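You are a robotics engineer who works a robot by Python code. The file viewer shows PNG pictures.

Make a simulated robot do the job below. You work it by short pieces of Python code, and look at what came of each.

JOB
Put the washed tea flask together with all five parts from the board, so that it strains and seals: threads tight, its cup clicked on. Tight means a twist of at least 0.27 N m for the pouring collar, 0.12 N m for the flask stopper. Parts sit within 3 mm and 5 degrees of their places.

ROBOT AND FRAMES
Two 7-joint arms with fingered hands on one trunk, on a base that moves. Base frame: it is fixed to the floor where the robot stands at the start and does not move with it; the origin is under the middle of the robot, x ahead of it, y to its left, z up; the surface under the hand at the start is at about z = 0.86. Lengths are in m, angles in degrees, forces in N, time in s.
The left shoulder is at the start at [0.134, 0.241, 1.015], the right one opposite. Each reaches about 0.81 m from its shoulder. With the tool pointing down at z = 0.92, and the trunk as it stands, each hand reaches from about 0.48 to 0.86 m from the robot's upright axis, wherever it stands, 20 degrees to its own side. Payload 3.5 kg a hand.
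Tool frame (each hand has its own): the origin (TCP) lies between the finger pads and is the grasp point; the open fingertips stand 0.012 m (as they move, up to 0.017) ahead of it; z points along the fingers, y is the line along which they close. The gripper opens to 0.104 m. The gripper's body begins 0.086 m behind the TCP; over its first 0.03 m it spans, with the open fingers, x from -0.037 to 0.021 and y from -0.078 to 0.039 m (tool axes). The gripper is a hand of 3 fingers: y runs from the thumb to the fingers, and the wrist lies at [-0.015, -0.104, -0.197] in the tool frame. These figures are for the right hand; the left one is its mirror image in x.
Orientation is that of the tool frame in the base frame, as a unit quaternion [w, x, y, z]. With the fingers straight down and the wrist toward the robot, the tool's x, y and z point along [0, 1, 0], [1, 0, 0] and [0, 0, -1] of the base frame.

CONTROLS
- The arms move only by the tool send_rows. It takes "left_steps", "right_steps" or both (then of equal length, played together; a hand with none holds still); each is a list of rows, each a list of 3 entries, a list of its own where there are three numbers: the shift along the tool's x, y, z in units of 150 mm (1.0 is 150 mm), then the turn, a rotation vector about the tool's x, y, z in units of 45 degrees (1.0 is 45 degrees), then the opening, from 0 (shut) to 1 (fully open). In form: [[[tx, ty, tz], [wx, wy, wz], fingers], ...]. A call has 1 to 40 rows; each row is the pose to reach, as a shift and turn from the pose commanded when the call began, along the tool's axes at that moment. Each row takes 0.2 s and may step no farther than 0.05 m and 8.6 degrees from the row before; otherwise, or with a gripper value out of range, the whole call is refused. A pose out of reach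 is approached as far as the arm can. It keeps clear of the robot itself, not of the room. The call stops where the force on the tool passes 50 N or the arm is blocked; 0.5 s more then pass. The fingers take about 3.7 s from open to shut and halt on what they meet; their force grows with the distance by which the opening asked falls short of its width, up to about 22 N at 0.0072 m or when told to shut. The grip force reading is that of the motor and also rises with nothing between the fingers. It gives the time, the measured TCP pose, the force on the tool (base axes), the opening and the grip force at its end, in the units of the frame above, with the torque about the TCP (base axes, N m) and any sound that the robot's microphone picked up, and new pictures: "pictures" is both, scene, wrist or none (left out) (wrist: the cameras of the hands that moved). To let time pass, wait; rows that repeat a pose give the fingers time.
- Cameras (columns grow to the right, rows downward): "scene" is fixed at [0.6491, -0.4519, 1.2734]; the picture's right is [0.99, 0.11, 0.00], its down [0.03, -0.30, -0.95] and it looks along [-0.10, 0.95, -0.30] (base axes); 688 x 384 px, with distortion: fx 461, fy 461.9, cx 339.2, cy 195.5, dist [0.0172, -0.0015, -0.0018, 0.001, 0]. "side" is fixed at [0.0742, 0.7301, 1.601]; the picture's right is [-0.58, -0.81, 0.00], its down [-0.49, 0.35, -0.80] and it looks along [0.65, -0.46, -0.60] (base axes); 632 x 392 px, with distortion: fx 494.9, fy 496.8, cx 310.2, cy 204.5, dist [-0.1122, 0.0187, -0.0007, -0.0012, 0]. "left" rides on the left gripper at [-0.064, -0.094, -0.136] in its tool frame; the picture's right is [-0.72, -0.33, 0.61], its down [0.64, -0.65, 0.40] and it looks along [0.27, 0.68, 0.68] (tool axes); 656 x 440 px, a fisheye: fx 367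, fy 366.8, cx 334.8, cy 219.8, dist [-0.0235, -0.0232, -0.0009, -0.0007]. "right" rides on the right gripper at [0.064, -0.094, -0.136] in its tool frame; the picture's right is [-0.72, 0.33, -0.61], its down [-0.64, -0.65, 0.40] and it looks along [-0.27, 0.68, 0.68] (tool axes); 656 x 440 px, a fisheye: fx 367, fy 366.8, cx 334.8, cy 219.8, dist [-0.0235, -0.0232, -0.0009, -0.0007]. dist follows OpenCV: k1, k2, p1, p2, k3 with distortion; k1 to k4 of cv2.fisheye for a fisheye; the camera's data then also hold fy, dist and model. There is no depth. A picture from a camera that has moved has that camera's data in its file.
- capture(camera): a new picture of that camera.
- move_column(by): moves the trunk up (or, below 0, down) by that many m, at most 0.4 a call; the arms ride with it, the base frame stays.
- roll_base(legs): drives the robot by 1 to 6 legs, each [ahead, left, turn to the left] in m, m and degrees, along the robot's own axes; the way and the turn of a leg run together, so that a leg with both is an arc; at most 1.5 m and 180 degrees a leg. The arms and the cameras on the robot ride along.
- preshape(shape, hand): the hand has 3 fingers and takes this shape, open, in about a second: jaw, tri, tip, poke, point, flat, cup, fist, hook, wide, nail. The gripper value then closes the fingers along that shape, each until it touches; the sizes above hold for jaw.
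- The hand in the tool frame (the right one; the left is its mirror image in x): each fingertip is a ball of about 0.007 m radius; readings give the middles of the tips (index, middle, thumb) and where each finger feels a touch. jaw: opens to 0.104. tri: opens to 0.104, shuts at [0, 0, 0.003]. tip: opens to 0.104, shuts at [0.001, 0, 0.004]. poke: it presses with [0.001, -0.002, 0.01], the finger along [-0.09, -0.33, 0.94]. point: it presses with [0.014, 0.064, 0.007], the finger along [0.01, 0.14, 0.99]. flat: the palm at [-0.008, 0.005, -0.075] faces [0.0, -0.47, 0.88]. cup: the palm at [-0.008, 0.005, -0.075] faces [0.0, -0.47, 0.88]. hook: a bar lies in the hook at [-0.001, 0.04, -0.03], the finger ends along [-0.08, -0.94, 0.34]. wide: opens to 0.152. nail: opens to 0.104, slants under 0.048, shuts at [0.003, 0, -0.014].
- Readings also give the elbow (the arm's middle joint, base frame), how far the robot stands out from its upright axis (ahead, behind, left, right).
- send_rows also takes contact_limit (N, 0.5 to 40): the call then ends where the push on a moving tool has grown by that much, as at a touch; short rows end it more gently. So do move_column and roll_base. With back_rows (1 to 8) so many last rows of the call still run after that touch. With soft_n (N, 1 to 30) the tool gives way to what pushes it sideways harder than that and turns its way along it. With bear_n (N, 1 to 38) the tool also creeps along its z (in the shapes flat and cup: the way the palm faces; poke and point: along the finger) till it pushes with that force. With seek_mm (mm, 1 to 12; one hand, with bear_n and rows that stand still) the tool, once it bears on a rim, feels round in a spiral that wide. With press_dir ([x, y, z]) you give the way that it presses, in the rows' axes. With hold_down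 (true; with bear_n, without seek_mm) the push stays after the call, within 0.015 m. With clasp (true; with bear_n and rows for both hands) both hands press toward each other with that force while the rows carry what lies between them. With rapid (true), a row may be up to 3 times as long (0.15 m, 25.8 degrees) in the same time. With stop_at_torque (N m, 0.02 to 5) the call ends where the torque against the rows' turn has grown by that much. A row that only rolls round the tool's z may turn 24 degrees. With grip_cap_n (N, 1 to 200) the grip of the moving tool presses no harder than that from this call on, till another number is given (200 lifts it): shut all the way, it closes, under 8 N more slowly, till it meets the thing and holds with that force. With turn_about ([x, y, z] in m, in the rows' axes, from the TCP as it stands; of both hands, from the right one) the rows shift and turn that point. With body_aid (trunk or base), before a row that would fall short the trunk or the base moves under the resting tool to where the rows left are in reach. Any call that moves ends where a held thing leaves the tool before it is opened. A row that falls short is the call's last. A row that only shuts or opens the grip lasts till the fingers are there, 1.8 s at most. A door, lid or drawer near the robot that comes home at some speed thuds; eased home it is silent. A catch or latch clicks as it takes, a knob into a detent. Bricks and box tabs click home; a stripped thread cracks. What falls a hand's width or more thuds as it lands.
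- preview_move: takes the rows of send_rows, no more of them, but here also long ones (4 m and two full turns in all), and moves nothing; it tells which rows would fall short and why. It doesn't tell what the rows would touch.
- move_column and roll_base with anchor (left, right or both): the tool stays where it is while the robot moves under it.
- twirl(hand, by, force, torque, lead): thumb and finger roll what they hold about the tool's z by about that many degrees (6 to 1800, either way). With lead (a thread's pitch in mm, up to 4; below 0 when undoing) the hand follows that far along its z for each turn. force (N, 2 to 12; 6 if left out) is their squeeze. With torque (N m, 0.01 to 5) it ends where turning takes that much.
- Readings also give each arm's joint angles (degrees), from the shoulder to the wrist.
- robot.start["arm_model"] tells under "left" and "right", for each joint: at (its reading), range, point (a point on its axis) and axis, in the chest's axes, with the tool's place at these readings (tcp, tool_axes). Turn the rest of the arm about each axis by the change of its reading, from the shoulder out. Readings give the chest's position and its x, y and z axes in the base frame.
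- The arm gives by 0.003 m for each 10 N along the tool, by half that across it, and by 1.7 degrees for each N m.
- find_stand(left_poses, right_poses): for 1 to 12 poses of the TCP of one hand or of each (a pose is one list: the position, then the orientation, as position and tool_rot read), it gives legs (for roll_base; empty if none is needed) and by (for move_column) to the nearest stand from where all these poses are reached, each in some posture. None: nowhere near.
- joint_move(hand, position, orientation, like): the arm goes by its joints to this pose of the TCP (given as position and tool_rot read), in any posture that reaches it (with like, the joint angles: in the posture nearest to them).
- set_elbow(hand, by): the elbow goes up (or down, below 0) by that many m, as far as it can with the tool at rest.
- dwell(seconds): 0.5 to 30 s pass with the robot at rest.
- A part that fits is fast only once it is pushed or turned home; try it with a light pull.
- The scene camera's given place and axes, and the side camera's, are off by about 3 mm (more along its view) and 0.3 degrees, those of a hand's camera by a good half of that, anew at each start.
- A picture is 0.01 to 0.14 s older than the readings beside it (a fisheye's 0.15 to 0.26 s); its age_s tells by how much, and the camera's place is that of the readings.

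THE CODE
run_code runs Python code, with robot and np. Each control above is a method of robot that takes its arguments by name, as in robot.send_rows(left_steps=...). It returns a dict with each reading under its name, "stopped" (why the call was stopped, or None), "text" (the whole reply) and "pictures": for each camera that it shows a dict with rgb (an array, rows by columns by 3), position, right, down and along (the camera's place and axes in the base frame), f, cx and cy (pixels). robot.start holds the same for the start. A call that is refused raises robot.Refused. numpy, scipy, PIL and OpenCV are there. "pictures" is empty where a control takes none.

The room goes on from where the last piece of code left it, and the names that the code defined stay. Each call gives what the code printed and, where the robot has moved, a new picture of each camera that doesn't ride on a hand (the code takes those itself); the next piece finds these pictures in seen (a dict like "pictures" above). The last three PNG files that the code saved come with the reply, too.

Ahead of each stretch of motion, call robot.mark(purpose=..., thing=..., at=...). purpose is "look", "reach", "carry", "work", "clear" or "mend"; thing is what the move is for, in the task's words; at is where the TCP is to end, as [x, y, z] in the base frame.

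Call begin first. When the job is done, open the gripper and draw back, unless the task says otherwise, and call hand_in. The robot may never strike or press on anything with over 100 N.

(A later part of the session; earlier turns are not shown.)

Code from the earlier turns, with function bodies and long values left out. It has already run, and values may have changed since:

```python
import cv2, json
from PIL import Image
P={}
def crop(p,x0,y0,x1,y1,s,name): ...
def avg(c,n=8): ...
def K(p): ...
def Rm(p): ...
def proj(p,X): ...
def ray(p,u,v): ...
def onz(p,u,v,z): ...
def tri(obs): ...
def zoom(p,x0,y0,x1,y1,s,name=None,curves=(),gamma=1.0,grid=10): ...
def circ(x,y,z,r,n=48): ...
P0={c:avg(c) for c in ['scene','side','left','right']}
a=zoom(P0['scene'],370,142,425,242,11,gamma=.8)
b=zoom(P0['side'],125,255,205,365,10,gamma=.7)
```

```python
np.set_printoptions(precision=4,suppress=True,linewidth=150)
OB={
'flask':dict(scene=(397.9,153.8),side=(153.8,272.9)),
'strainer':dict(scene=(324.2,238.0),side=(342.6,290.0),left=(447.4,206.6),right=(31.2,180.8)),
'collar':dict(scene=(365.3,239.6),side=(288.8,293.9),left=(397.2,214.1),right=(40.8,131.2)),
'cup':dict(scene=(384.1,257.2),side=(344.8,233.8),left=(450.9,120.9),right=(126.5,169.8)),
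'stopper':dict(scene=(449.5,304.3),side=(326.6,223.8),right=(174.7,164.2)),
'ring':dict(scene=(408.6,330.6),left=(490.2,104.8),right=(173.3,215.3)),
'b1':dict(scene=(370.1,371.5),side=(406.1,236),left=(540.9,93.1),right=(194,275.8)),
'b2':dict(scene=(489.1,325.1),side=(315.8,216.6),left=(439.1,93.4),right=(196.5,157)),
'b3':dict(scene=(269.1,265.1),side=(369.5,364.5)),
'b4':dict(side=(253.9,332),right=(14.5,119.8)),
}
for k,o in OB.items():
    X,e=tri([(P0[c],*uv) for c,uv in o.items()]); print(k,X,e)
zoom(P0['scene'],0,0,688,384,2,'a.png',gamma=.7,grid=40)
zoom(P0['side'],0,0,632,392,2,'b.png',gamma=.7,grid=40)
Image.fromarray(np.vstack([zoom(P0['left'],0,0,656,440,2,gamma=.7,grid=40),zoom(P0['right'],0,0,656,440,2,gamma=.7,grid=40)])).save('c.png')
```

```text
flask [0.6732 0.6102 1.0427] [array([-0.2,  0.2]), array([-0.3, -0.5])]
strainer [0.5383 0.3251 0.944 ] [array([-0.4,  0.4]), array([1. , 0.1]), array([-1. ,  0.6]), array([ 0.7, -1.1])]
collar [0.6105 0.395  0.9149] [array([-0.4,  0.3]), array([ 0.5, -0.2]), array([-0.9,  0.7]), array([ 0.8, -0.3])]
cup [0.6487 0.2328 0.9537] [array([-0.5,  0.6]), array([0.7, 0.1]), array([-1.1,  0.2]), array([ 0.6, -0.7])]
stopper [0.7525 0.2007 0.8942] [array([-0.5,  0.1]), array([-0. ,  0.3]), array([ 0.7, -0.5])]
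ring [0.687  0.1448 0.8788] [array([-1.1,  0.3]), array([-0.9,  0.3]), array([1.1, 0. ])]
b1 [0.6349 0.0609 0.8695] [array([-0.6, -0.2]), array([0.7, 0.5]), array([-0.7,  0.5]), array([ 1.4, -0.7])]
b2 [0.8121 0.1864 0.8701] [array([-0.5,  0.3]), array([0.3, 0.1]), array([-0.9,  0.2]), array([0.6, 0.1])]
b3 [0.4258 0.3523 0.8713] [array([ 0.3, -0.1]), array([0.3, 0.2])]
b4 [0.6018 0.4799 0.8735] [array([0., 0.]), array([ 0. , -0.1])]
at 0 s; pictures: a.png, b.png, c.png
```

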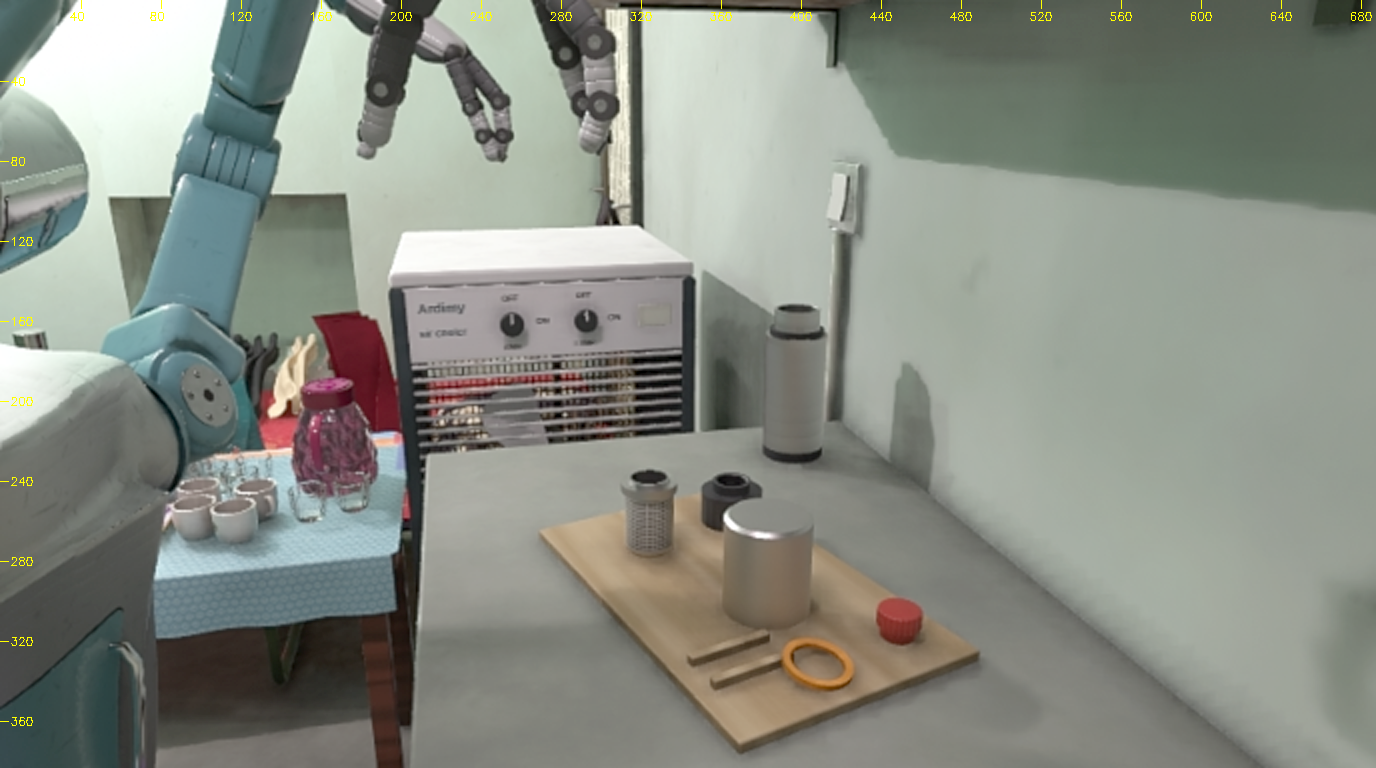

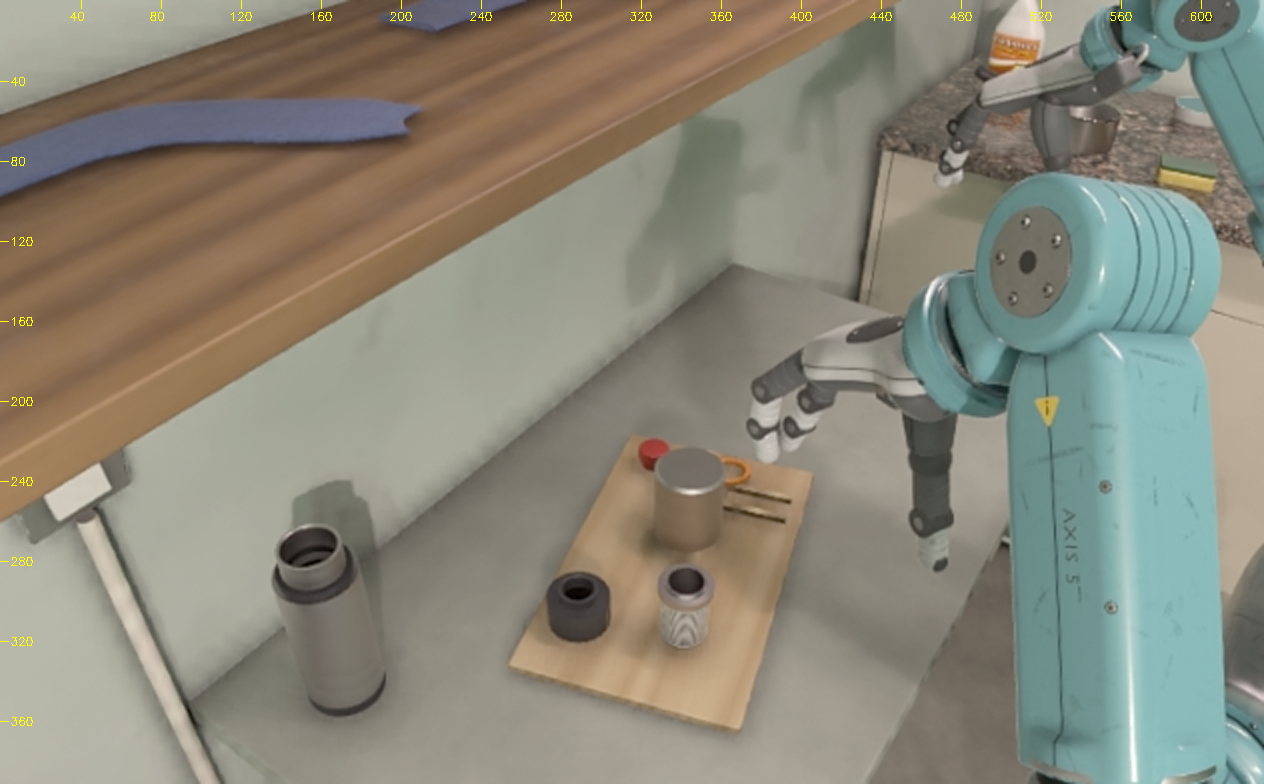

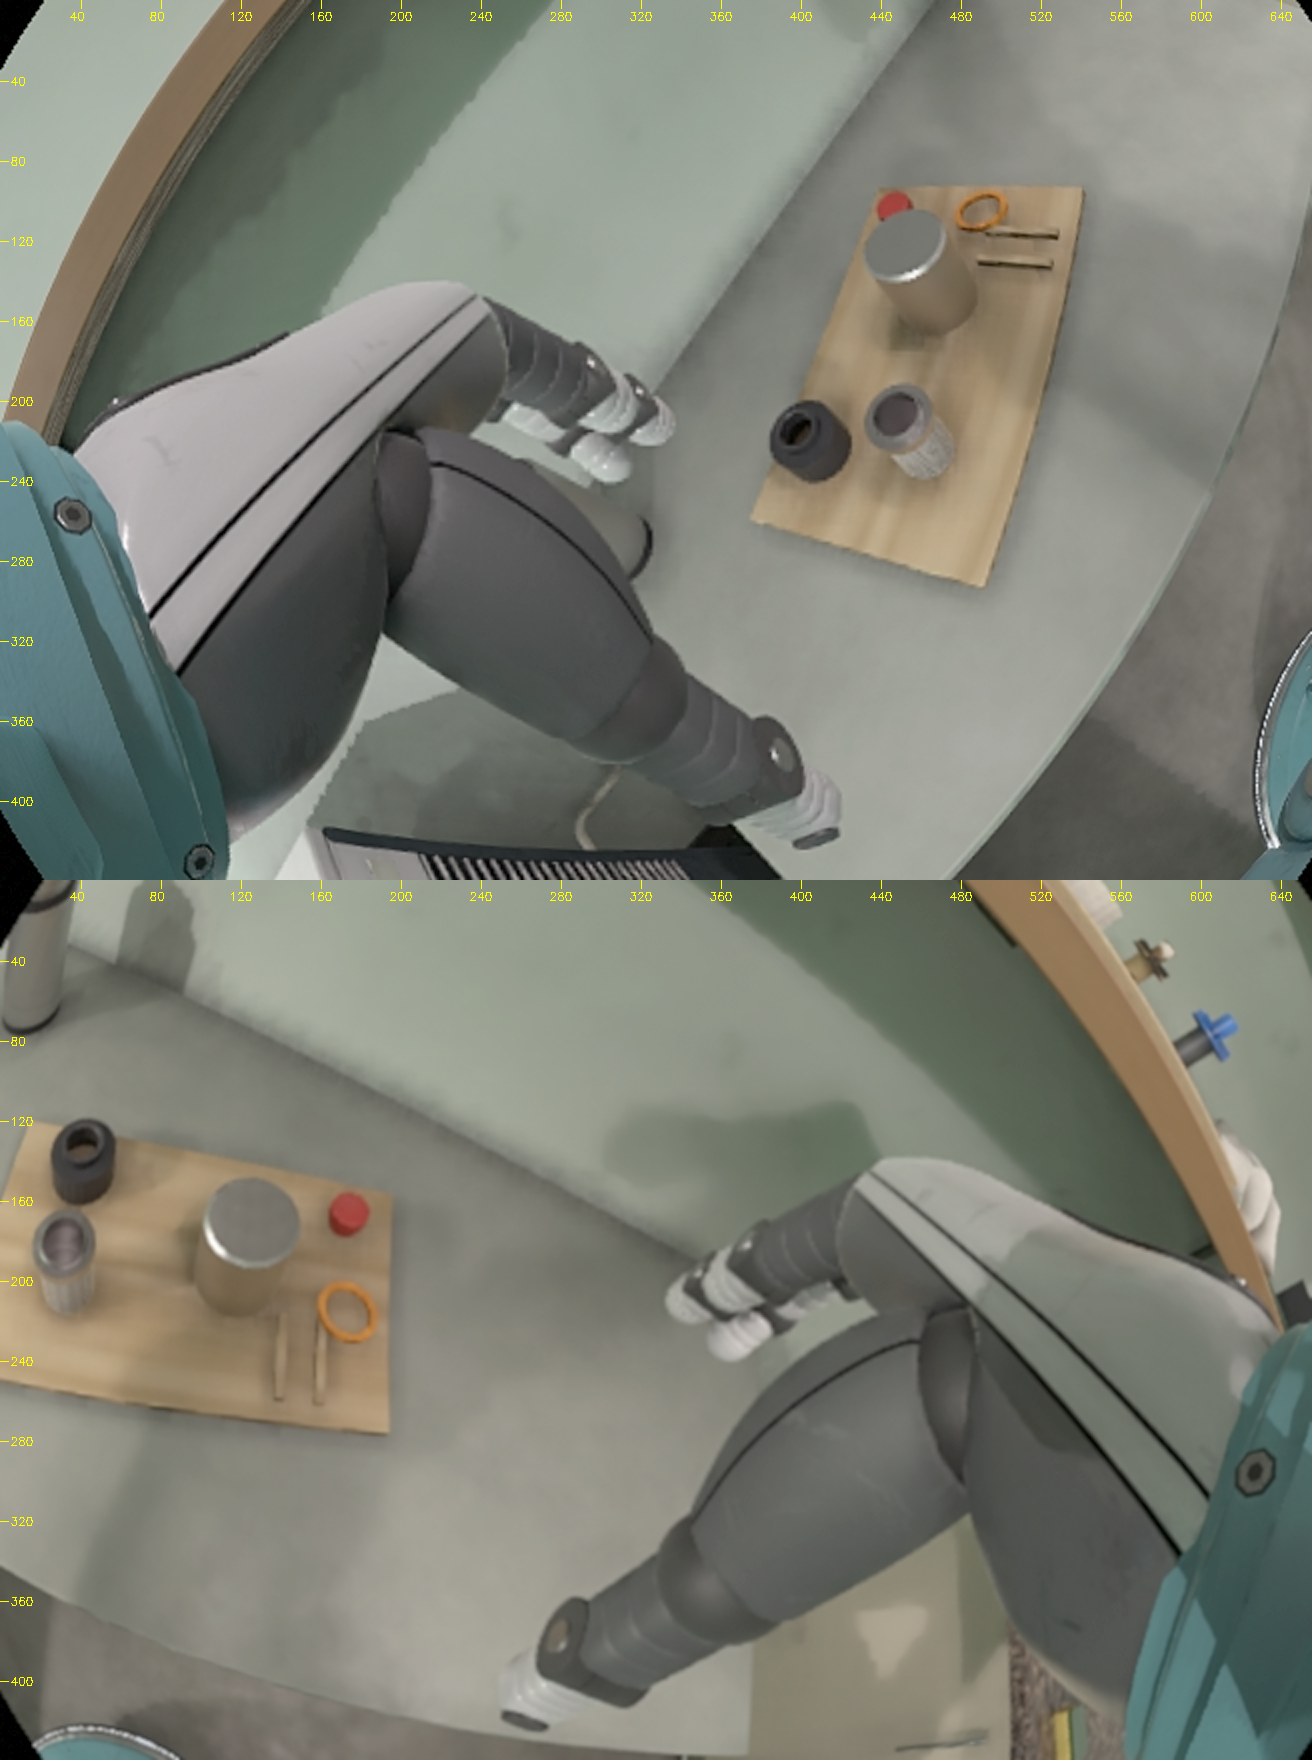

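```python
zt=0.861
print('scene counter',[onz(P0['scene'],u,v,zt) for u,v in [(214,227),(205,383),(420,210.5),(630,383),(520,292)]])
print('side counter',[onz(P0['side'],u,v,zt) for u,v in [(95,351),(366,132),(430,150),(434,391),(503,272)]])
print('right',[onz(P0['right'],u,v,zt) for u,v in [(100,60),(350,187),(2,344),(250,426)]])
print('left',[onz(P0['left'],u,v,zt) for u,v in [(465,2),(330,190),(655,105),(478,438)]])
# shelf edge: planes through cameras
def plane(p,a,b):
    n=np.cross(ray(p,*a),ray(p,*b)); n/=np.linalg.norm(n); return n,n@p['position']
pl=[plane(P0['side'],(0,260),(448,0)),plane(P0['left'],(148,0),(22,210)),plane(P0['right'],(490,0),(637,222))]
pt=[plane(P0['side'],(0,229),(403,0)),plane(P0['left'],(120,0),(0,208)),plane(P0['right'],(527,0),(655,200))]
for y in [-0.2,0,0.2,.4,.6,.8]:
    o=[]
    for L in (pl,pt):
        A=np.array([[n[0],n[2]] for n,d in L]);b=np.array([d-n[1]*y for n,d in L]); s=np.linalg.lstsq(A,b,rcond=None)[0]; o.append((s,A@s-b))
    print(y,o)
print(tri([(P0['scene'],422,98),(P0['side'],38,246)]))
```

```text
scene counter [array([0.2332, 0.5634, 0.861 ]), array([0.4229, 0.0264, 0.861 ]), array([0.7419, 0.74  , 0.861 ]), array([0.9703, 0.0863, 0.861 ]), array([0.8924, 0.3143, 0.861 ])]
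side counter [array([0.7378, 0.7377, 0.861 ]), array([ 1.0685, -0.1909,  0.861 ]), array([ 0.8789, -0.2746,  0.861 ]), array([0.3262, 0.294 , 0.861 ]), array([ 0.4357, -0.0341,  0.861 ])]
right [array([0.832 , 0.4901, 0.861 ]), array([ 1.0496, -0.1045,  0.861 ]), array([0.3462, 0.2371, 0.861 ]), array([ 0.4805, -0.1332,  0.861 ])]
left [array([ 1.0257, -0.078 ,  0.861 ]), array([0.8261, 0.4928, 0.861 ]), array([ 0.4548, -0.0756,  0.861 ]), array([0.2603, 0.4704, 0.861 ])]
-0.2 [(array([0.7406, 1.3745]), array([-0.0023,  0.017 ,  0.0188])), (array([0.7809, 1.4001]), array([-0.0027,  0.028 ,  0.0301]))]
0 [(array([0.6679, 1.3742]), array([-0.0015,  0.011 ,  0.0122])), (array([0.705 , 1.3953]), array([-0.0015,  0.015 ,  0.0162]))]
0.2 [(array([0.5953, 1.3738]), array([-0.0007,  0.0051,  0.0057])), (array([0.629 , 1.3904]), array([-0.0002,  0.0021,  0.0023]))]
0.4 [(array([0.5226, 1.3734]), array([ 0.0001, -0.0008, -0.0009])), (array([0.5531, 1.3856]), array([ 0.0011, -0.0108, -0.0117]))]
0.6 [(array([0.4499, 1.373 ]), array([ 0.0009, -0.0068, -0.0075])), (array([0.4771, 1.3808]), array([ 0.0023, -0.0238, -0.0256]))]
0.8 [(array([0.3773, 1.3727]), array([ 0.0017, -0.0127, -0.0141])), (array([0.4012, 1.376 ]), array([ 0.0036, -0.0367, -0.0396]))]
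(array([0.725 , 0.7515, 1.1476]), [array([-2.9,  3.8]), array([-3.5, -7.5])])
at 0 s; pictures: none, as the robot has not moved
```

```python
from scipy.spatial.transform import Rotation as Rot, Slerp
from scipy.optimize import least_squares
from scipy import ndimage as ndi
AM=robot.start['arm_model']
def rodr(a,t):
    a=np.asarray(a,float);Kx=np.array([[0,-a[2],a[1]],[a[2],0,-a[0]],[-a[1],a[0],0]]);return np.eye(3)+np.sin(t)*Kx+(1-np.cos(t))*Kx@Kx
for h in AM:
    AM[h]['P']=np.array(AM[h]['point']);A=np.array(AM[h]['axis']);AM[h]['A']=A/np.linalg.norm(A,axis=1)[:,None]
def fk(h,q,ch):
    m=AM[h];R=ch[1].copy();t=ch[0].copy();pts=[];axs=[]
    for i in range(7):
        p=m['P'][i];a=m['A'][i];pts.append(R@p+t);axs.append(R@a)
        Ri=rodr(a,np.radians(q[i]-m['at'][i]));t=t+R@(p-Ri@p);R=R@Ri
    return R@np.array(m['tcp'])+t,R@np.array(m['tool_axes']).T,np.array(pts),np.array(axs)
def chest(r): return (np.array(r['chest position']),np.array(r['chest axes']).T)
def ik(h,p,R,ch,q0,it=60,null=0.15):
    q=np.array(q0,float);rg=np.array(AM[h]['range']);mid=rg.mean(1);half=(rg[:,1]-rg[:,0])/2
    for k in range(it):
        t,Rt,pts,axs=fk(h,q,ch)
        e=np.r_[p-t,0.3*Rot.from_matrix(R@Rt.T).as_rotvec()]
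        J=np.vstack([np.cross(axs,t-pts).T,0.3*axs.T])
        Ji=J.T@np.linalg.inv(J@J.T+1e-4*np.eye(6))
        dq=Ji@e
        if k<it-8: dq+= (np.eye(7)-Ji@J)@(-null*((q-mid)/half)**3)
        dq*=min(1,0.3/max(np.abs(dq).max(),1e-9))
        q=np.clip(q+np.degrees(dq),rg[:,0],rg[:,1])
    t,Rt,pts,axs=fk(h,q,ch)
    return q,np.linalg.norm(np.r_[p-t,0.3*Rot.from_matrix(R@Rt.T).as_rotvec()]),pts
def Rz(d): return rodr([0,0,1],np.radians(d))
RD=np.array([[0,1,0],[1,0,0],[0,0,-1.]]).T
def Rdown(yaw): return Rz(yaw)@RD      # tool y points along heading yaw
def Rside(yaw): return Rz(yaw)@np.array([[0,0,-1.],[0,1,0],[1,0,0]]).T  # left hand, tool z along heading yaw
def quat(R):
    q=Rot.from_matrix(R).as_quat();return [q[3],q[0],q[1],q[2]]
def Rq(q): return Rot.from_quat([q[1],q[2],q[3],q[0]]).as_matrix()
S=robot.start
for h in AM: 
    o=fk(h,S[h+'_joint angles'],chest(S));print(o[0],o[2])
print('teal thing',tri([(P0['left'],650,385),(P0['right'],45,438)]))
L=[[0.673,0.61,0.97]+quat(Rside(-10))]
Rr=[[0.5383,0.3251,0.94]+quat(Rdown(40)),[0.6105,0.395,0.89]+quat(Rdown(50)),[0.7525,0.2,0.885]+quat(Rdown(30)),[0.687,0.1448,0.88]+quat(Rdown(30))]
print(robot.find_stand(left_poses=L,right_poses=Rr))
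print(robot.find_stand(left_poses=L))
print(robot.find_stand(right_poses=Rr))
```

```text
[0.3365 0.3815 1.2262] [[0.1344 0.1741 1.0147]
 [0.1344 0.2411 1.0147]
 [0.1143 0.3144 1.0638]
 [0.0832 0.4752 1.1999]
 [0.1267 0.4658 1.2824]
 [0.2322 0.3966 1.4235]
 [0.2652 0.3966 1.3795]]
[0.4945 0.0397 1.2545] [[ 0.1344 -0.1729  1.0147]
 [ 0.1344 -0.2399  1.0147]
 [ 0.1898 -0.2189  1.0832]
 [ 0.3048 -0.1454  1.2468]
 [ 0.3469 -0.1023  1.3183]
 [ 0.3903  0.0248  1.4518]
 [ 0.4234  0.0247  1.4079]]
teal thing (array([0.0758, 0.1334, 0.0939]), [array([-5.3, -3.1]), array([0., 7.])])
{'stopped': None, 'text': 'legs: [[0.075, 0.15, 0.0], [0.0, 0.0, 15.0]]\nby: 0.0', 'legs': [[0.075, 0.15, 0.0], [0.0, 0.0, 15.0]], 'by': 0.0, 'pictures': {}}
{'stopped': None, 'text': 'legs: []\nby: 0.0', 'legs': [], 'by': 0.0, 'pictures': {}}
{'stopped': None, 'text': 'legs: [[0.075, 0.15, 0.0], [0.0, 0.0, 15.0]]\nby: 0.0', 'legs': [[0.075, 0.15, 0.0], [0.0, 0.0, 15.0]], 'by': 0.0, 'pictures': {}}
at 0 s; pictures: scene, side
```

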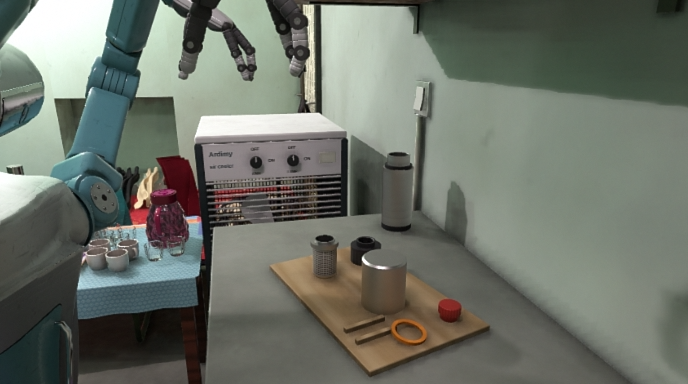

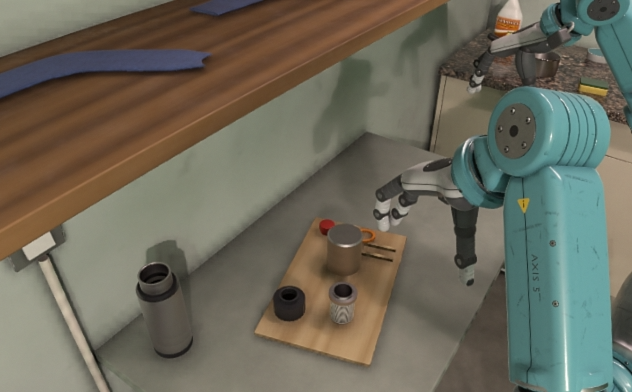

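```python
def adj(p,c):
    # c: rotvec (camera axes), shift (camera axes)
    q=dict(p);R=Rm(p);U,_,Vt=np.linalg.svd(R);R=U@Vt
    R2=Rot.from_rotvec(c[:3]).as_matrix()@R
    q['right'],q['down'],q['along']=R2;q['position']=p['position']+c[3:]@R;return q
cams=['scene','side','left','right'];keys=list(OB)
sig={'scene':np.r_[[.004]*3,.002,.002,.004],'side':np.r_[[.004]*3,.002,.002,.004],'left':np.r_[[.0025]*3,.001,.001,.002],'right':np.r_[[.0025]*3,.001,.001,.002]}
X0=np.array([tri([(P0[c],*uv) for c,uv in OB[k].items()])[0] for k in keys])
def res(v):
    C={c:v[6*i:6*i+6] for i,c in enumerate(cams)};X=v[24:].reshape(-1,3);o=[]
    Q={c:adj(P0[c],C[c]) for c in cams}
    for k,x in zip(keys,X):
        for c,uv in OB[k].items(): o+=list((proj(Q[c],x)[0]-uv)/0.3)
    for c in cams:o+=list(C[c]/sig[c])
    o+=list((X[-4:,2]-X[-4:,2].mean())/0.0003)
    return np.array(o)
s=least_squares(res,np.r_[np.zeros(24),X0.ravel()],x_scale=0.001)
CC={c:s.x[6*i:6*i+6] for i,c in enumerate(cams)};XX=dict(zip(keys,s.x[24:].reshape(-1,3)))
print(CC,s.cost);[print(k,v) for k,v in XX.items()]
Q0={c:adj(P0[c],CC[c]) for c in cams}
zb=XX['b1'][2]
def C_(k,z,r,n=40): return circ(XX[k][0],XX[k][1],z,r,n)
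f=XX['flask'][2];st=XX['strainer'][2];co=XX['collar'][2];cu=XX['cup'][2];sp=XX['stopper'][2]
cur=[C_('flask',f,.027),C_('flask',f,.0235),C_('flask',f-.025,.027),C_('flask',f-.031,.032),C_('flask',.861,.036),
 C_('strainer',st,.016),C_('strainer',st-.008,.026),C_('strainer',zb,.021),
 C_('collar',co,.0145),C_('collar',co-.008,.030),C_('collar',zb,.030),C_('cup',cu-.003,.035),C_('cup',zb,.035),C_('stopper',sp,.018),C_('stopper',zb,.0135)]
def panel(ims,name):
    H=max(i.shape[0] for i in ims);Image.fromarray(np.hstack([np.pad(i,((0,H-i.shape[0]),(0,4),(0,0))) for i in ims])).save(name)
panel([zoom(Q0['scene'],370,142,425,242,11,curves=cur,gamma=.8),zoom(Q0['side'],125,255,205,365,10,curves=cur,gamma=.7)],'a.png')
zoom(Q0['scene'],300,225,470,330,9,'b.png',curves=cur,gamma=.6)
zoom(Q0['side'],265,210,385,330,10,'c.png',curves=cur,gamma=.7);
```

```text
{'scene': array([ 0.0032, -0.0016, -0.0005, -0.0014,  0.0006,  0.0017]), 'side': array([ 0.0009, -0.0008, -0.0017,  0.001 , -0.0004, -0.0027]), 'left': array([ 0.001 ,  0.0003,  0.0012,  0.0002,  0.0003, -0.0004]), 'right': array([ 0.0019, -0.0025,  0.0022,  0.0003, -0.0008,  0.0018])} 15.018879987097568
flask [0.6744 0.6092 1.0395]
strainer [0.539  0.3238 0.9414]
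collar [0.6114 0.394  0.9121]
cup [0.6492 0.2313 0.9519]
stopper [0.7526 0.1984 0.8926]
ring [0.6879 0.1435 0.8771]
b1 [0.635  0.0592 0.8682]
b2 [0.8124 0.1849 0.8684]
b3 [0.4256 0.3508 0.8683]
b4 [0.6043 0.4785 0.8685]
at 0 s; pictures: a.png, b.png, c.png
```

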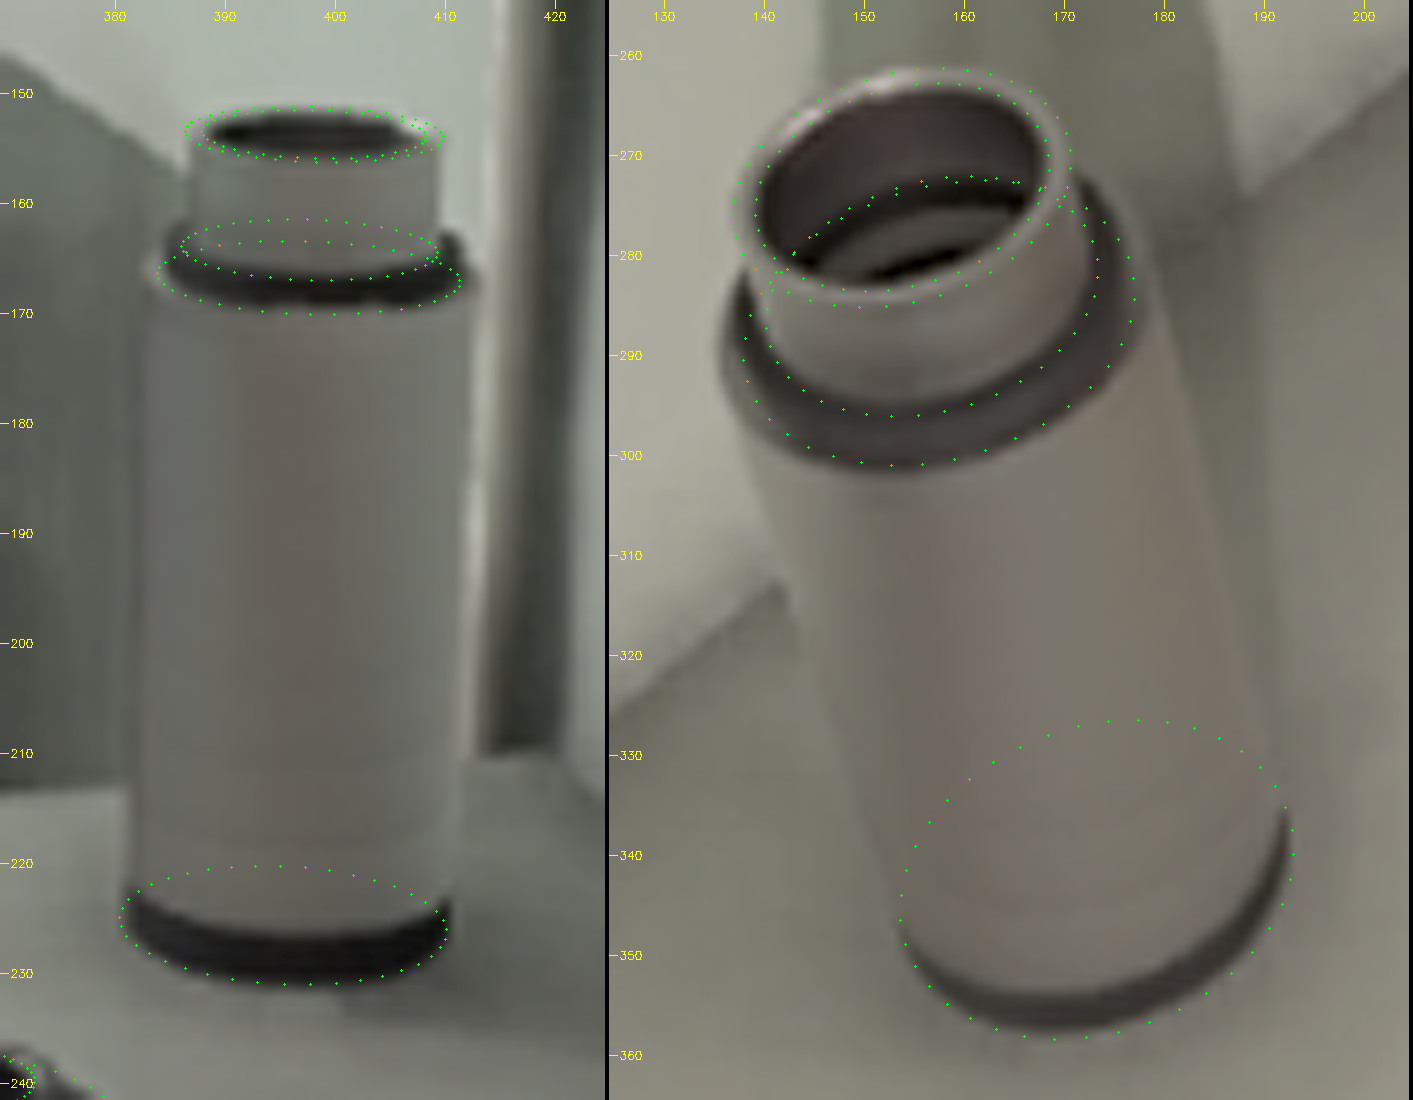

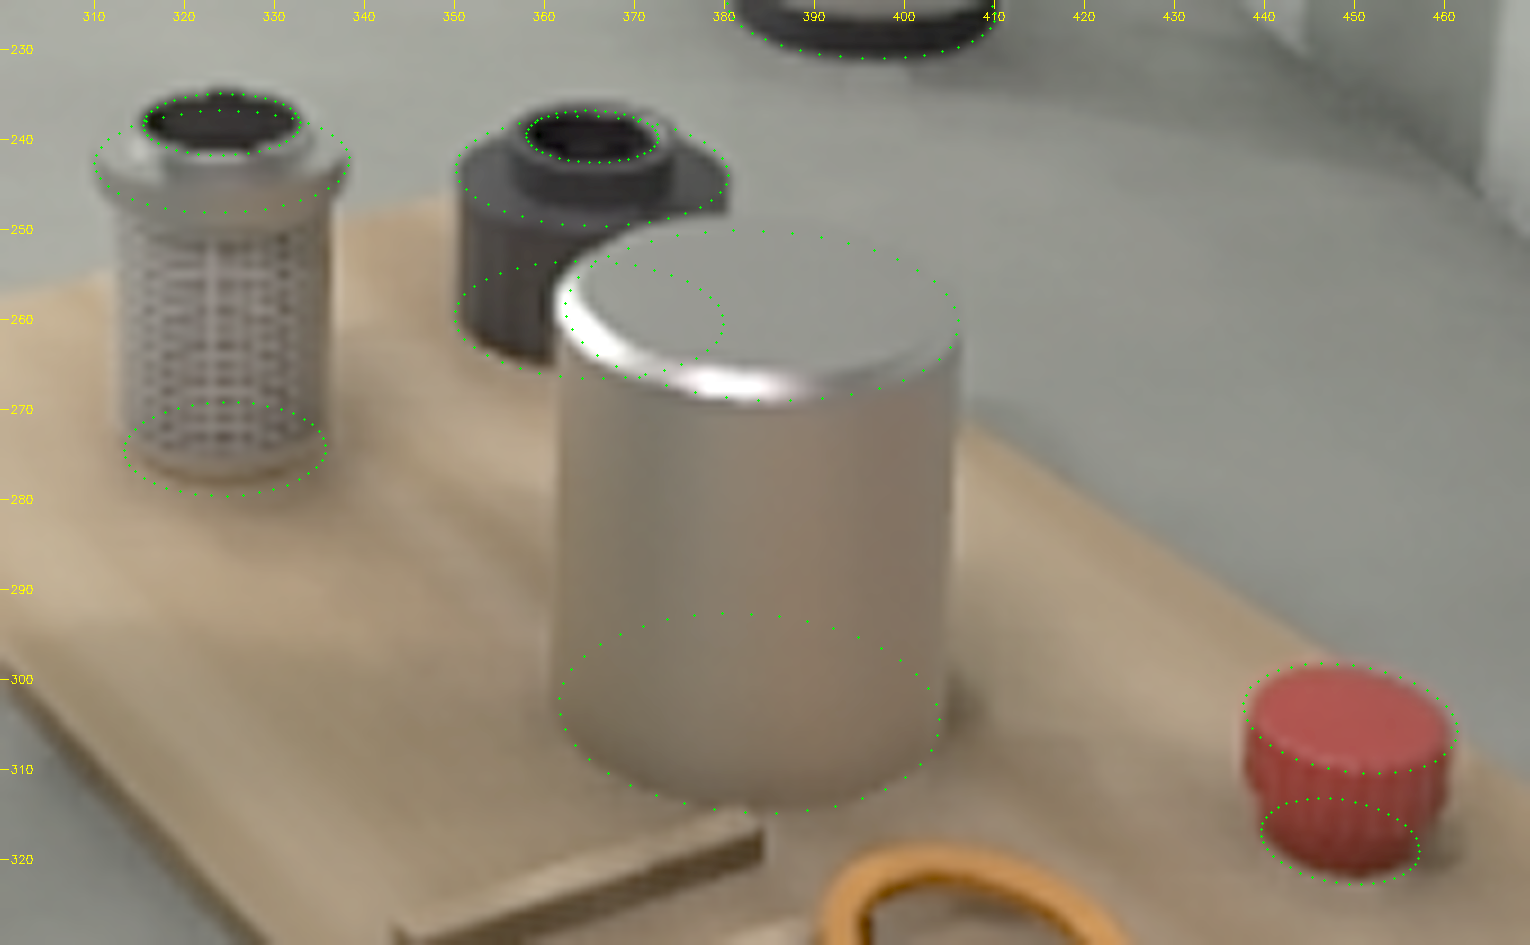

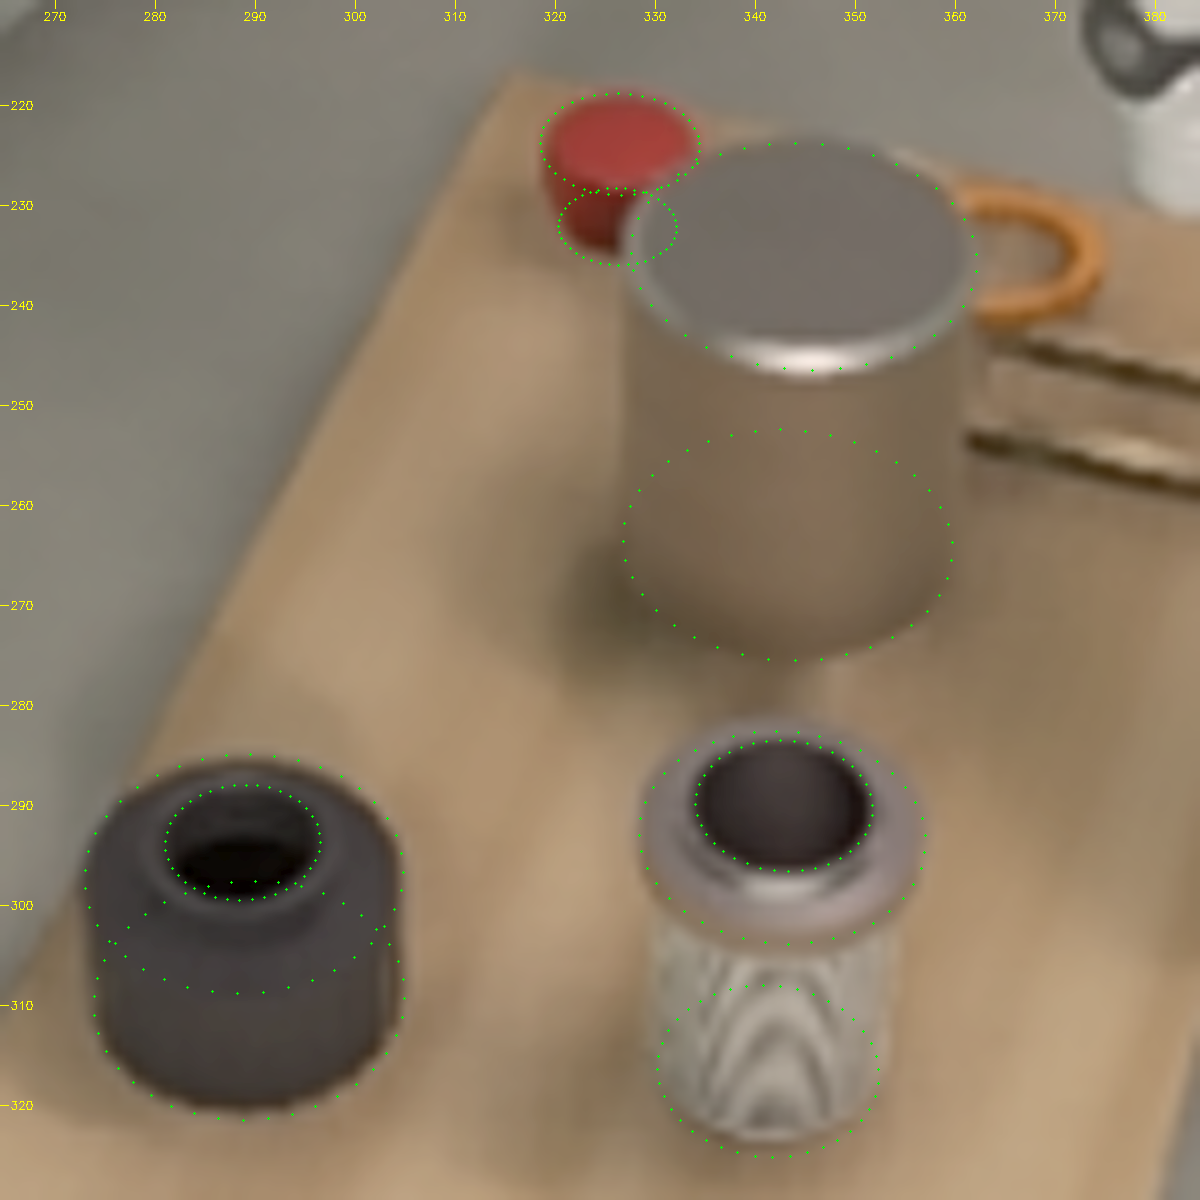

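```python
TH=19.6;NA=np.array([np.cos(np.radians(TH)),np.sin(np.radians(TH)),0]);NB=np.array([-NA[1],NA[0],0])
def ab(a,b,z=0): return a*NA+b*NB+[0,0,z]
def toab(p): p=np.asarray(p);return np.stack([p@NA,p@NB,p[...,2]],-1)
def mkch(a,b,head,z,pitch=18.7,x=0.1155):
    return (ab(a,b,z)+Rz(head)@[x,0,0],Rz(head)@rodr([0,1,0],np.radians(pitch)))
def margin(h,q):
    rg=np.array(AM[h]['range']);return np.minimum(q-rg[:,0],rg[:,1]-q).min()
seed=[60,40,-20,80,70,-50,20]
for (z,pitch,x) in [(1.021,18.7,.1155),(1.2,18.7,.1155),(1.3,18.7,.1155),(1.3,0,.02)]:
  for (a,b,hd) in [(0.08,0.12,30)]:
    ch=mkch(a,b,hd,z,pitch,x);print('==',z,pitch,a,b,hd)
    for nm,p in [('str',XX['strainer']),('col',XX['collar']-[0,0,.02]),('stop',XX['stopper']),('ring',XX['ring']),('w1',ab(.50,.05,1.04)),('w1h',ab(.5,.05,1.15)),('w2',ab(.56,.28,1.04)),('w2h',ab(.56,.28,1.15))]:
        o=[]
        for yaw in range(-60,181,20):
            q,e,pts=ik('right',p,Rdown(yaw),ch,seed)
            o.append('%3d'%margin('right',q) if e<.002 else '  .')
        print('%5s'%nm,' '.join(o))
print('     ',' '.join('%3d'%y for y in range(-60,181,20)))
```

```text
== 1.021 18.7 0.08 0.12 30
  str   0   3   6   9  15  23  25  30  34  29  20  10   0
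  col   .   0   5  11  19  28  36  39  36  27  15   0   .
 stop   .   2   8  18  28  35  37  32  22   9   .   .   .
 ring   .   0   5  15  24  28  35  36  27  17   6   .   .
   w1   .   0   0   2   6  10  12  15  21  22  16   9   2
  w1h   .   .   .   .   0   4   9  13  13  10   4   .   .
   w2   .   .   .   4  11  19  25  30  31  28  20   8   .
  w2h   .   .   .   .   4  12  18  21  21  16   4   .   .
== 1.2 18.7 0.08 0.12 30
  str   .   .   0   4  10  19  20  25  33  41  32  22  13
  col   .   .   0   9  22  36  47  50  47  39  27   .   .
 stop   .   2  14  28  42  50  53  46  35  22   .   .   .
 ring   3   .   9  25  28  31  38  48  41  29  18   9   2
   w1   .   .   4   .   .   .   .   .   2  10  18  24  16
  w1h   0   6   6   6   1   0   1   5  11  19  23  16   8
   w2   .   .   5  10  15  22  31  35  38  36  31  24  12
  w2h   .   .   1   8  14  21  29  35  36  33  26  15   2
== 1.3 18.7 0.08 0.12 30
  str   .   0   4   5  15  26  28  33  40  46  37  26  17
  col   .   9  15  23  34  41  44  45  41  34   9   .   .
 stop  13  18  26  39  52  61  62  53  40   .   .   .   .
 ring   9  13  22  36  39  43  50  58  45  33  22  13   .
   w1   .   .   .   .   .   .   .   .   3  11  19  26  22
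  w1h   .   0   4   .   .   .   .   .   3  11  19  23  16
   w2   .   .   .   .   4  17  30  35  39  37  32  25  17
  w2h   .   0   5  10  15  22  31  35  38  36  31  23  11
== 1.3 0 0.08 0.12 30
  str   0   2   7  16  28  42  51  51  48  41  29   .   .
  col   .   .   .  14  24  29  30  24   .   .   .   .   .
 stop   .   .  31  42  47  40   9   .   .   .   .   .   .
 ring  20  24  32  45  57  63  61  47   9   .   .   .   .
   w1   .   4   4   4  10   8  11  17  25  34  33  24  15
  w1h   4  12  11  13   9   8  10  16  24  33  26  17   9
   w2   .   .   1   7  18  26  31  33  32  27  18   .   .
  w2h   .   .   3  11  20  27  31  33  32  27  18   .   .
      -60 -40 -20   0  20  40  60  80 100 120 140 160 180
at 0 s; pictures: none, as the robot has not moved
```

```python
p=Q0['scene'];d=ray(p,420,5);t=(0.947-p['position']@NA)/(d@NA);print('shelf underside at wall',toab(p['position']+t*d))
for z in [1.35,1.37,1.39,1.41]:
    print(z,[toab(onz(Q0['side'],u,v,z)) for u,v in [(0,260),(448,0)]], toab(onz(Q0['scene'],311,2.5,z)))
for c,pp in [('left',[(148,0),(80,90),(22,210)]),('right',[(490,0),(580,115),(637,222)])]:
    for uv in pp:
        p=Q0[c];d=ray(p,*uv);t=(0.63-p['position']@NA)/(d@NA);print(c,toab(p['position']+t*d))
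for (z,pitch,x) in [(1.021,18.7,.1155),(1.22,18.7,.1155),(1.22,0,.02)]:
  for (a,b,hd) in [(0.04,0.15,25)]:
    ch=mkch(a,b,hd,z,pitch,x);print('==',z,pitch,a,b,hd)
    for nm,p in [('fl',[.6744,.6092,.97]),('w2',ab(.55,.28,.97))]:
        for yaw in [-60,-40,-20,0]:
            q,e,pts=ik('left',np.array(p),Rside(yaw),ch,[30,30,0,80,0,0,0])
            print(nm,yaw,np.round(q),'%.3f'%e,toab(pts[3]),toab(pts[5]))
```

```text
shelf underside at wall [0.947 0.518 1.373]
1.35 [array([0.6583, 0.5836, 1.35  ]), array([ 0.6574, -0.3064,  1.35  ])] [0.6221 0.2477 1.35  ]
1.37 [array([0.6309, 0.59  , 1.37  ]), array([ 0.6302, -0.2297,  1.37  ])] [0.6642 0.4767 1.37  ]
1.39 [array([0.6036, 0.5963, 1.39  ]), array([ 0.6029, -0.1529,  1.39  ])] [0.7062 0.7057 1.39  ]
1.41 [array([0.5763, 0.6027, 1.41  ]), array([ 0.5757, -0.0762,  1.41  ])] [0.7482 0.9347 1.41  ]
left [0.63   0.1648 1.3734]
left [0.63   0.249  1.3763]
left [0.63   0.358  1.3784]
right [ 0.63   -0.1473  1.3832]
right [ 0.63   -0.2794  1.3873]
right [ 0.63   -0.5216  1.3968]
== 1.021 18.7 0.04 0.15 25
fl -60 [ 84.   9.  -5.  39.  88. -53.  17.] 0.000 [0.4286 0.4735 0.916 ] [0.7014 0.5228 0.9549]
fl -40 [ 71.  16. -22.  71.  56. -28.  67.] 0.000 [0.3902 0.4996 0.856 ] [0.6498 0.4649 0.955 ]
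fl -20 [ 62.   0. -10.  83.   1. -36.  97.] 0.000 [0.3795 0.4195 0.8162] [0.6211 0.3929 0.955 ]
fl 0 [ 63.  -8. -15.  81. -42. -46. 127.] 0.000 [0.3811 0.374  0.8193] [0.6189 0.3154 0.955 ]
w2 -60 [ 34.  32. -10. 136.  58. -45.  85.] 0.000 [0.2307 0.5649 0.7718] [0.4117 0.4551 0.955 ]
w2 -40 [ 27.  14. -13. 144.  19. -60.  97.] 0.037 [0.2149 0.4766 0.728 ] [0.3753 0.3988 0.9439]
w2 -20 [ 23.   1. -30. 144. -23. -67. 103.] 0.064 [0.1998 0.398  0.7156] [0.3545 0.3161 0.9341]
w2 0 [ 24.  -9. -45. 142. -62. -74. 113.] 0.000 [0.2045 0.3416 0.7226] [0.3292 0.2477 0.955 ]
== 1.22 18.7 0.04 0.15 25
fl -60 [ 83.   5.  -0.   2. 110. -57. -29.] 0.045 [0.4308 0.453  1.1086] [0.6698 0.4984 0.9702]
fl -40 [ 63.  -1.   9.  40.  93. -33. -12.] 0.000 [0.3802 0.4211 1.0162] [0.6498 0.465  0.9548]
fl -20 [52. -3. -6. 57. 43. -1. 48.] 0.000 [0.3423 0.4004 0.9785] [0.6211 0.393  0.9549]
fl 0 [ 52. -18.   6.  55.  67.  18.   5.] 0.000 [0.3414 0.3276 0.9898] [0.6188 0.3155 0.9549]
w2 -60 [ 13.  24. -13. 112.  94. -29.  21.] 0.000 [0.1395 0.5167 0.9334] [0.4117 0.4552 0.9549]
w2 -40 [  3.  14. -15. 122.  41. -14.  59.] 0.000 [0.0903 0.4649 0.9236] [0.3601 0.3973 0.9549]
w2 -20 [ -8. -12. -12. 124.  11. -10.  63.] 0.000 [0.052  0.3235 0.9384] [0.3315 0.3253 0.9549]
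w2 0 [ -2.  -4. -33. 118.  90.  40. -19.] 0.000 [0.0731 0.3568 0.9244] [0.3292 0.2478 0.9548]
== 1.22 0 0.04 0.15 25
fl -60 [ 58.   1.  -6.  19. 111. -50. -18.] 0.148 [0.3274 0.4221 1.0861] [0.5919 0.4457 0.9976]
fl -40 [ 57.  -7.  15.  24.  98. -31. -24.] 0.108 [0.3251 0.389  1.0787] [0.594  0.4044 1.0023]
fl -20 [ 64.   5. -64.  21.  78.  19.  71.] 0.061 [0.3324 0.4208 1.0964] [0.5955 0.4052 1.0021]
fl 0 [ 62.  -8. -11.   5.  53.  34.  46.] 0.071 [0.3377 0.3728 1.1073] [0.5838 0.3588 0.9748]
w2 -60 [ 11.  15. -11.  91.  95. -38.  15.] 0.000 [0.133  0.4754 0.9385] [0.4117 0.4552 0.9549]
w2 -40 [  2.  14. -18. 104.  48. -14.  57.] 0.000 [0.0895 0.463  0.927 ] [0.3601 0.3973 0.9549]
w2 -20 [ -8. -12.  -8. 108.   6. -13.  71.] 0.000 [0.0531 0.3239 0.9251] [0.3315 0.3253 0.955 ]
w2 0 [-12. -23.  -0. 104.  44.   3.   8.] 0.104 [0.0402 0.2732 0.9424] [0.3164 0.315  0.9238]
at 0 s; pictures: none, as the robot has not moved
```

```python
def show(r,hs=('left','right')):
    print('t',r['time'],'stopped:',r['stopped'])
    for h in hs:
        if h+'_position' in r:
            print(' ',h,r[h+'_position'],'F',r[h+'_force'],'T',r[h+'_ft_torque'],'gap',r[h+'_finger_gap'],'grip',r[h+'_finger_force'])
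            print('     q',r[h+'_joint angles'],'elbow ab',toab(r[h+'_elbow']),'tips',r[h+'_fingertips'])
    for k in r:
        if k not in robot.start: print('  +',k,r[k])
robot.mark(purpose='reach',thing='tea flask',at=S['left_position'])
r=robot.move_column(by=0.2,anchor='both');print(r['text']);LAST=r
```

```text
time: 3.7
left_position: [0.3363, 0.3801, 1.2267]
left_tool_rot: [0.0, 0.707, 0.707, 0.0]
left_force: [0.9, 0.9, -1.0]
left_ft_torque: [-0.03, 0.0, -0.02]
left_finger_gap: 0.1035
left_finger_force: 0.1
left_shape: jaw
left_fingertips: [[-0.006, 0.0579, 0.0036], [0.0108, 0.0591, 0.0035], [-0.0002, -0.0593, 0.002]]
left_joint angles: [39.9, 89.3, 17.1, 127.7, 97.8, -101.0, 38.4]
left_elbow: [0.0816, 0.5397, 1.2412]
right_position: [0.4959, 0.0385, 1.2536]
right_tool_rot: [0.0, 0.707, 0.707, 0.0]
right_force: [0.5, -0.4, -0.2]
right_ft_torque: [0.0, 0.01, 0.01]
right_finger_gap: 0.1038
right_finger_force: 0.1
right_shape: jaw
right_fingertips: [[0.006, 0.0575, 0.0024], [-0.0108, 0.0595, 0.0041], [0.0002, -0.0587, 0.0017]]
right_joint angles: [118.8, 3.0, -72.4, 80.0, 72.1, -103.4, 72.6]
right_elbow: [0.3367, -0.228, 1.3437]
trunk travel left (down, up): [-0.315, 0.439]
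robot x, y, heading: [0.0012, -0.0037, -0.2]
stands out: [0.571, 0.24, 0.607, 0.302]
chest position: [0.0417, -0.0007, 1.2214]
chest axes: [[0.9933, 0.0, -0.1152], [0.0, 1.0, 0.0], [0.1152, 0.0, 0.9933]]
at 4 s; pictures: scene, side
```

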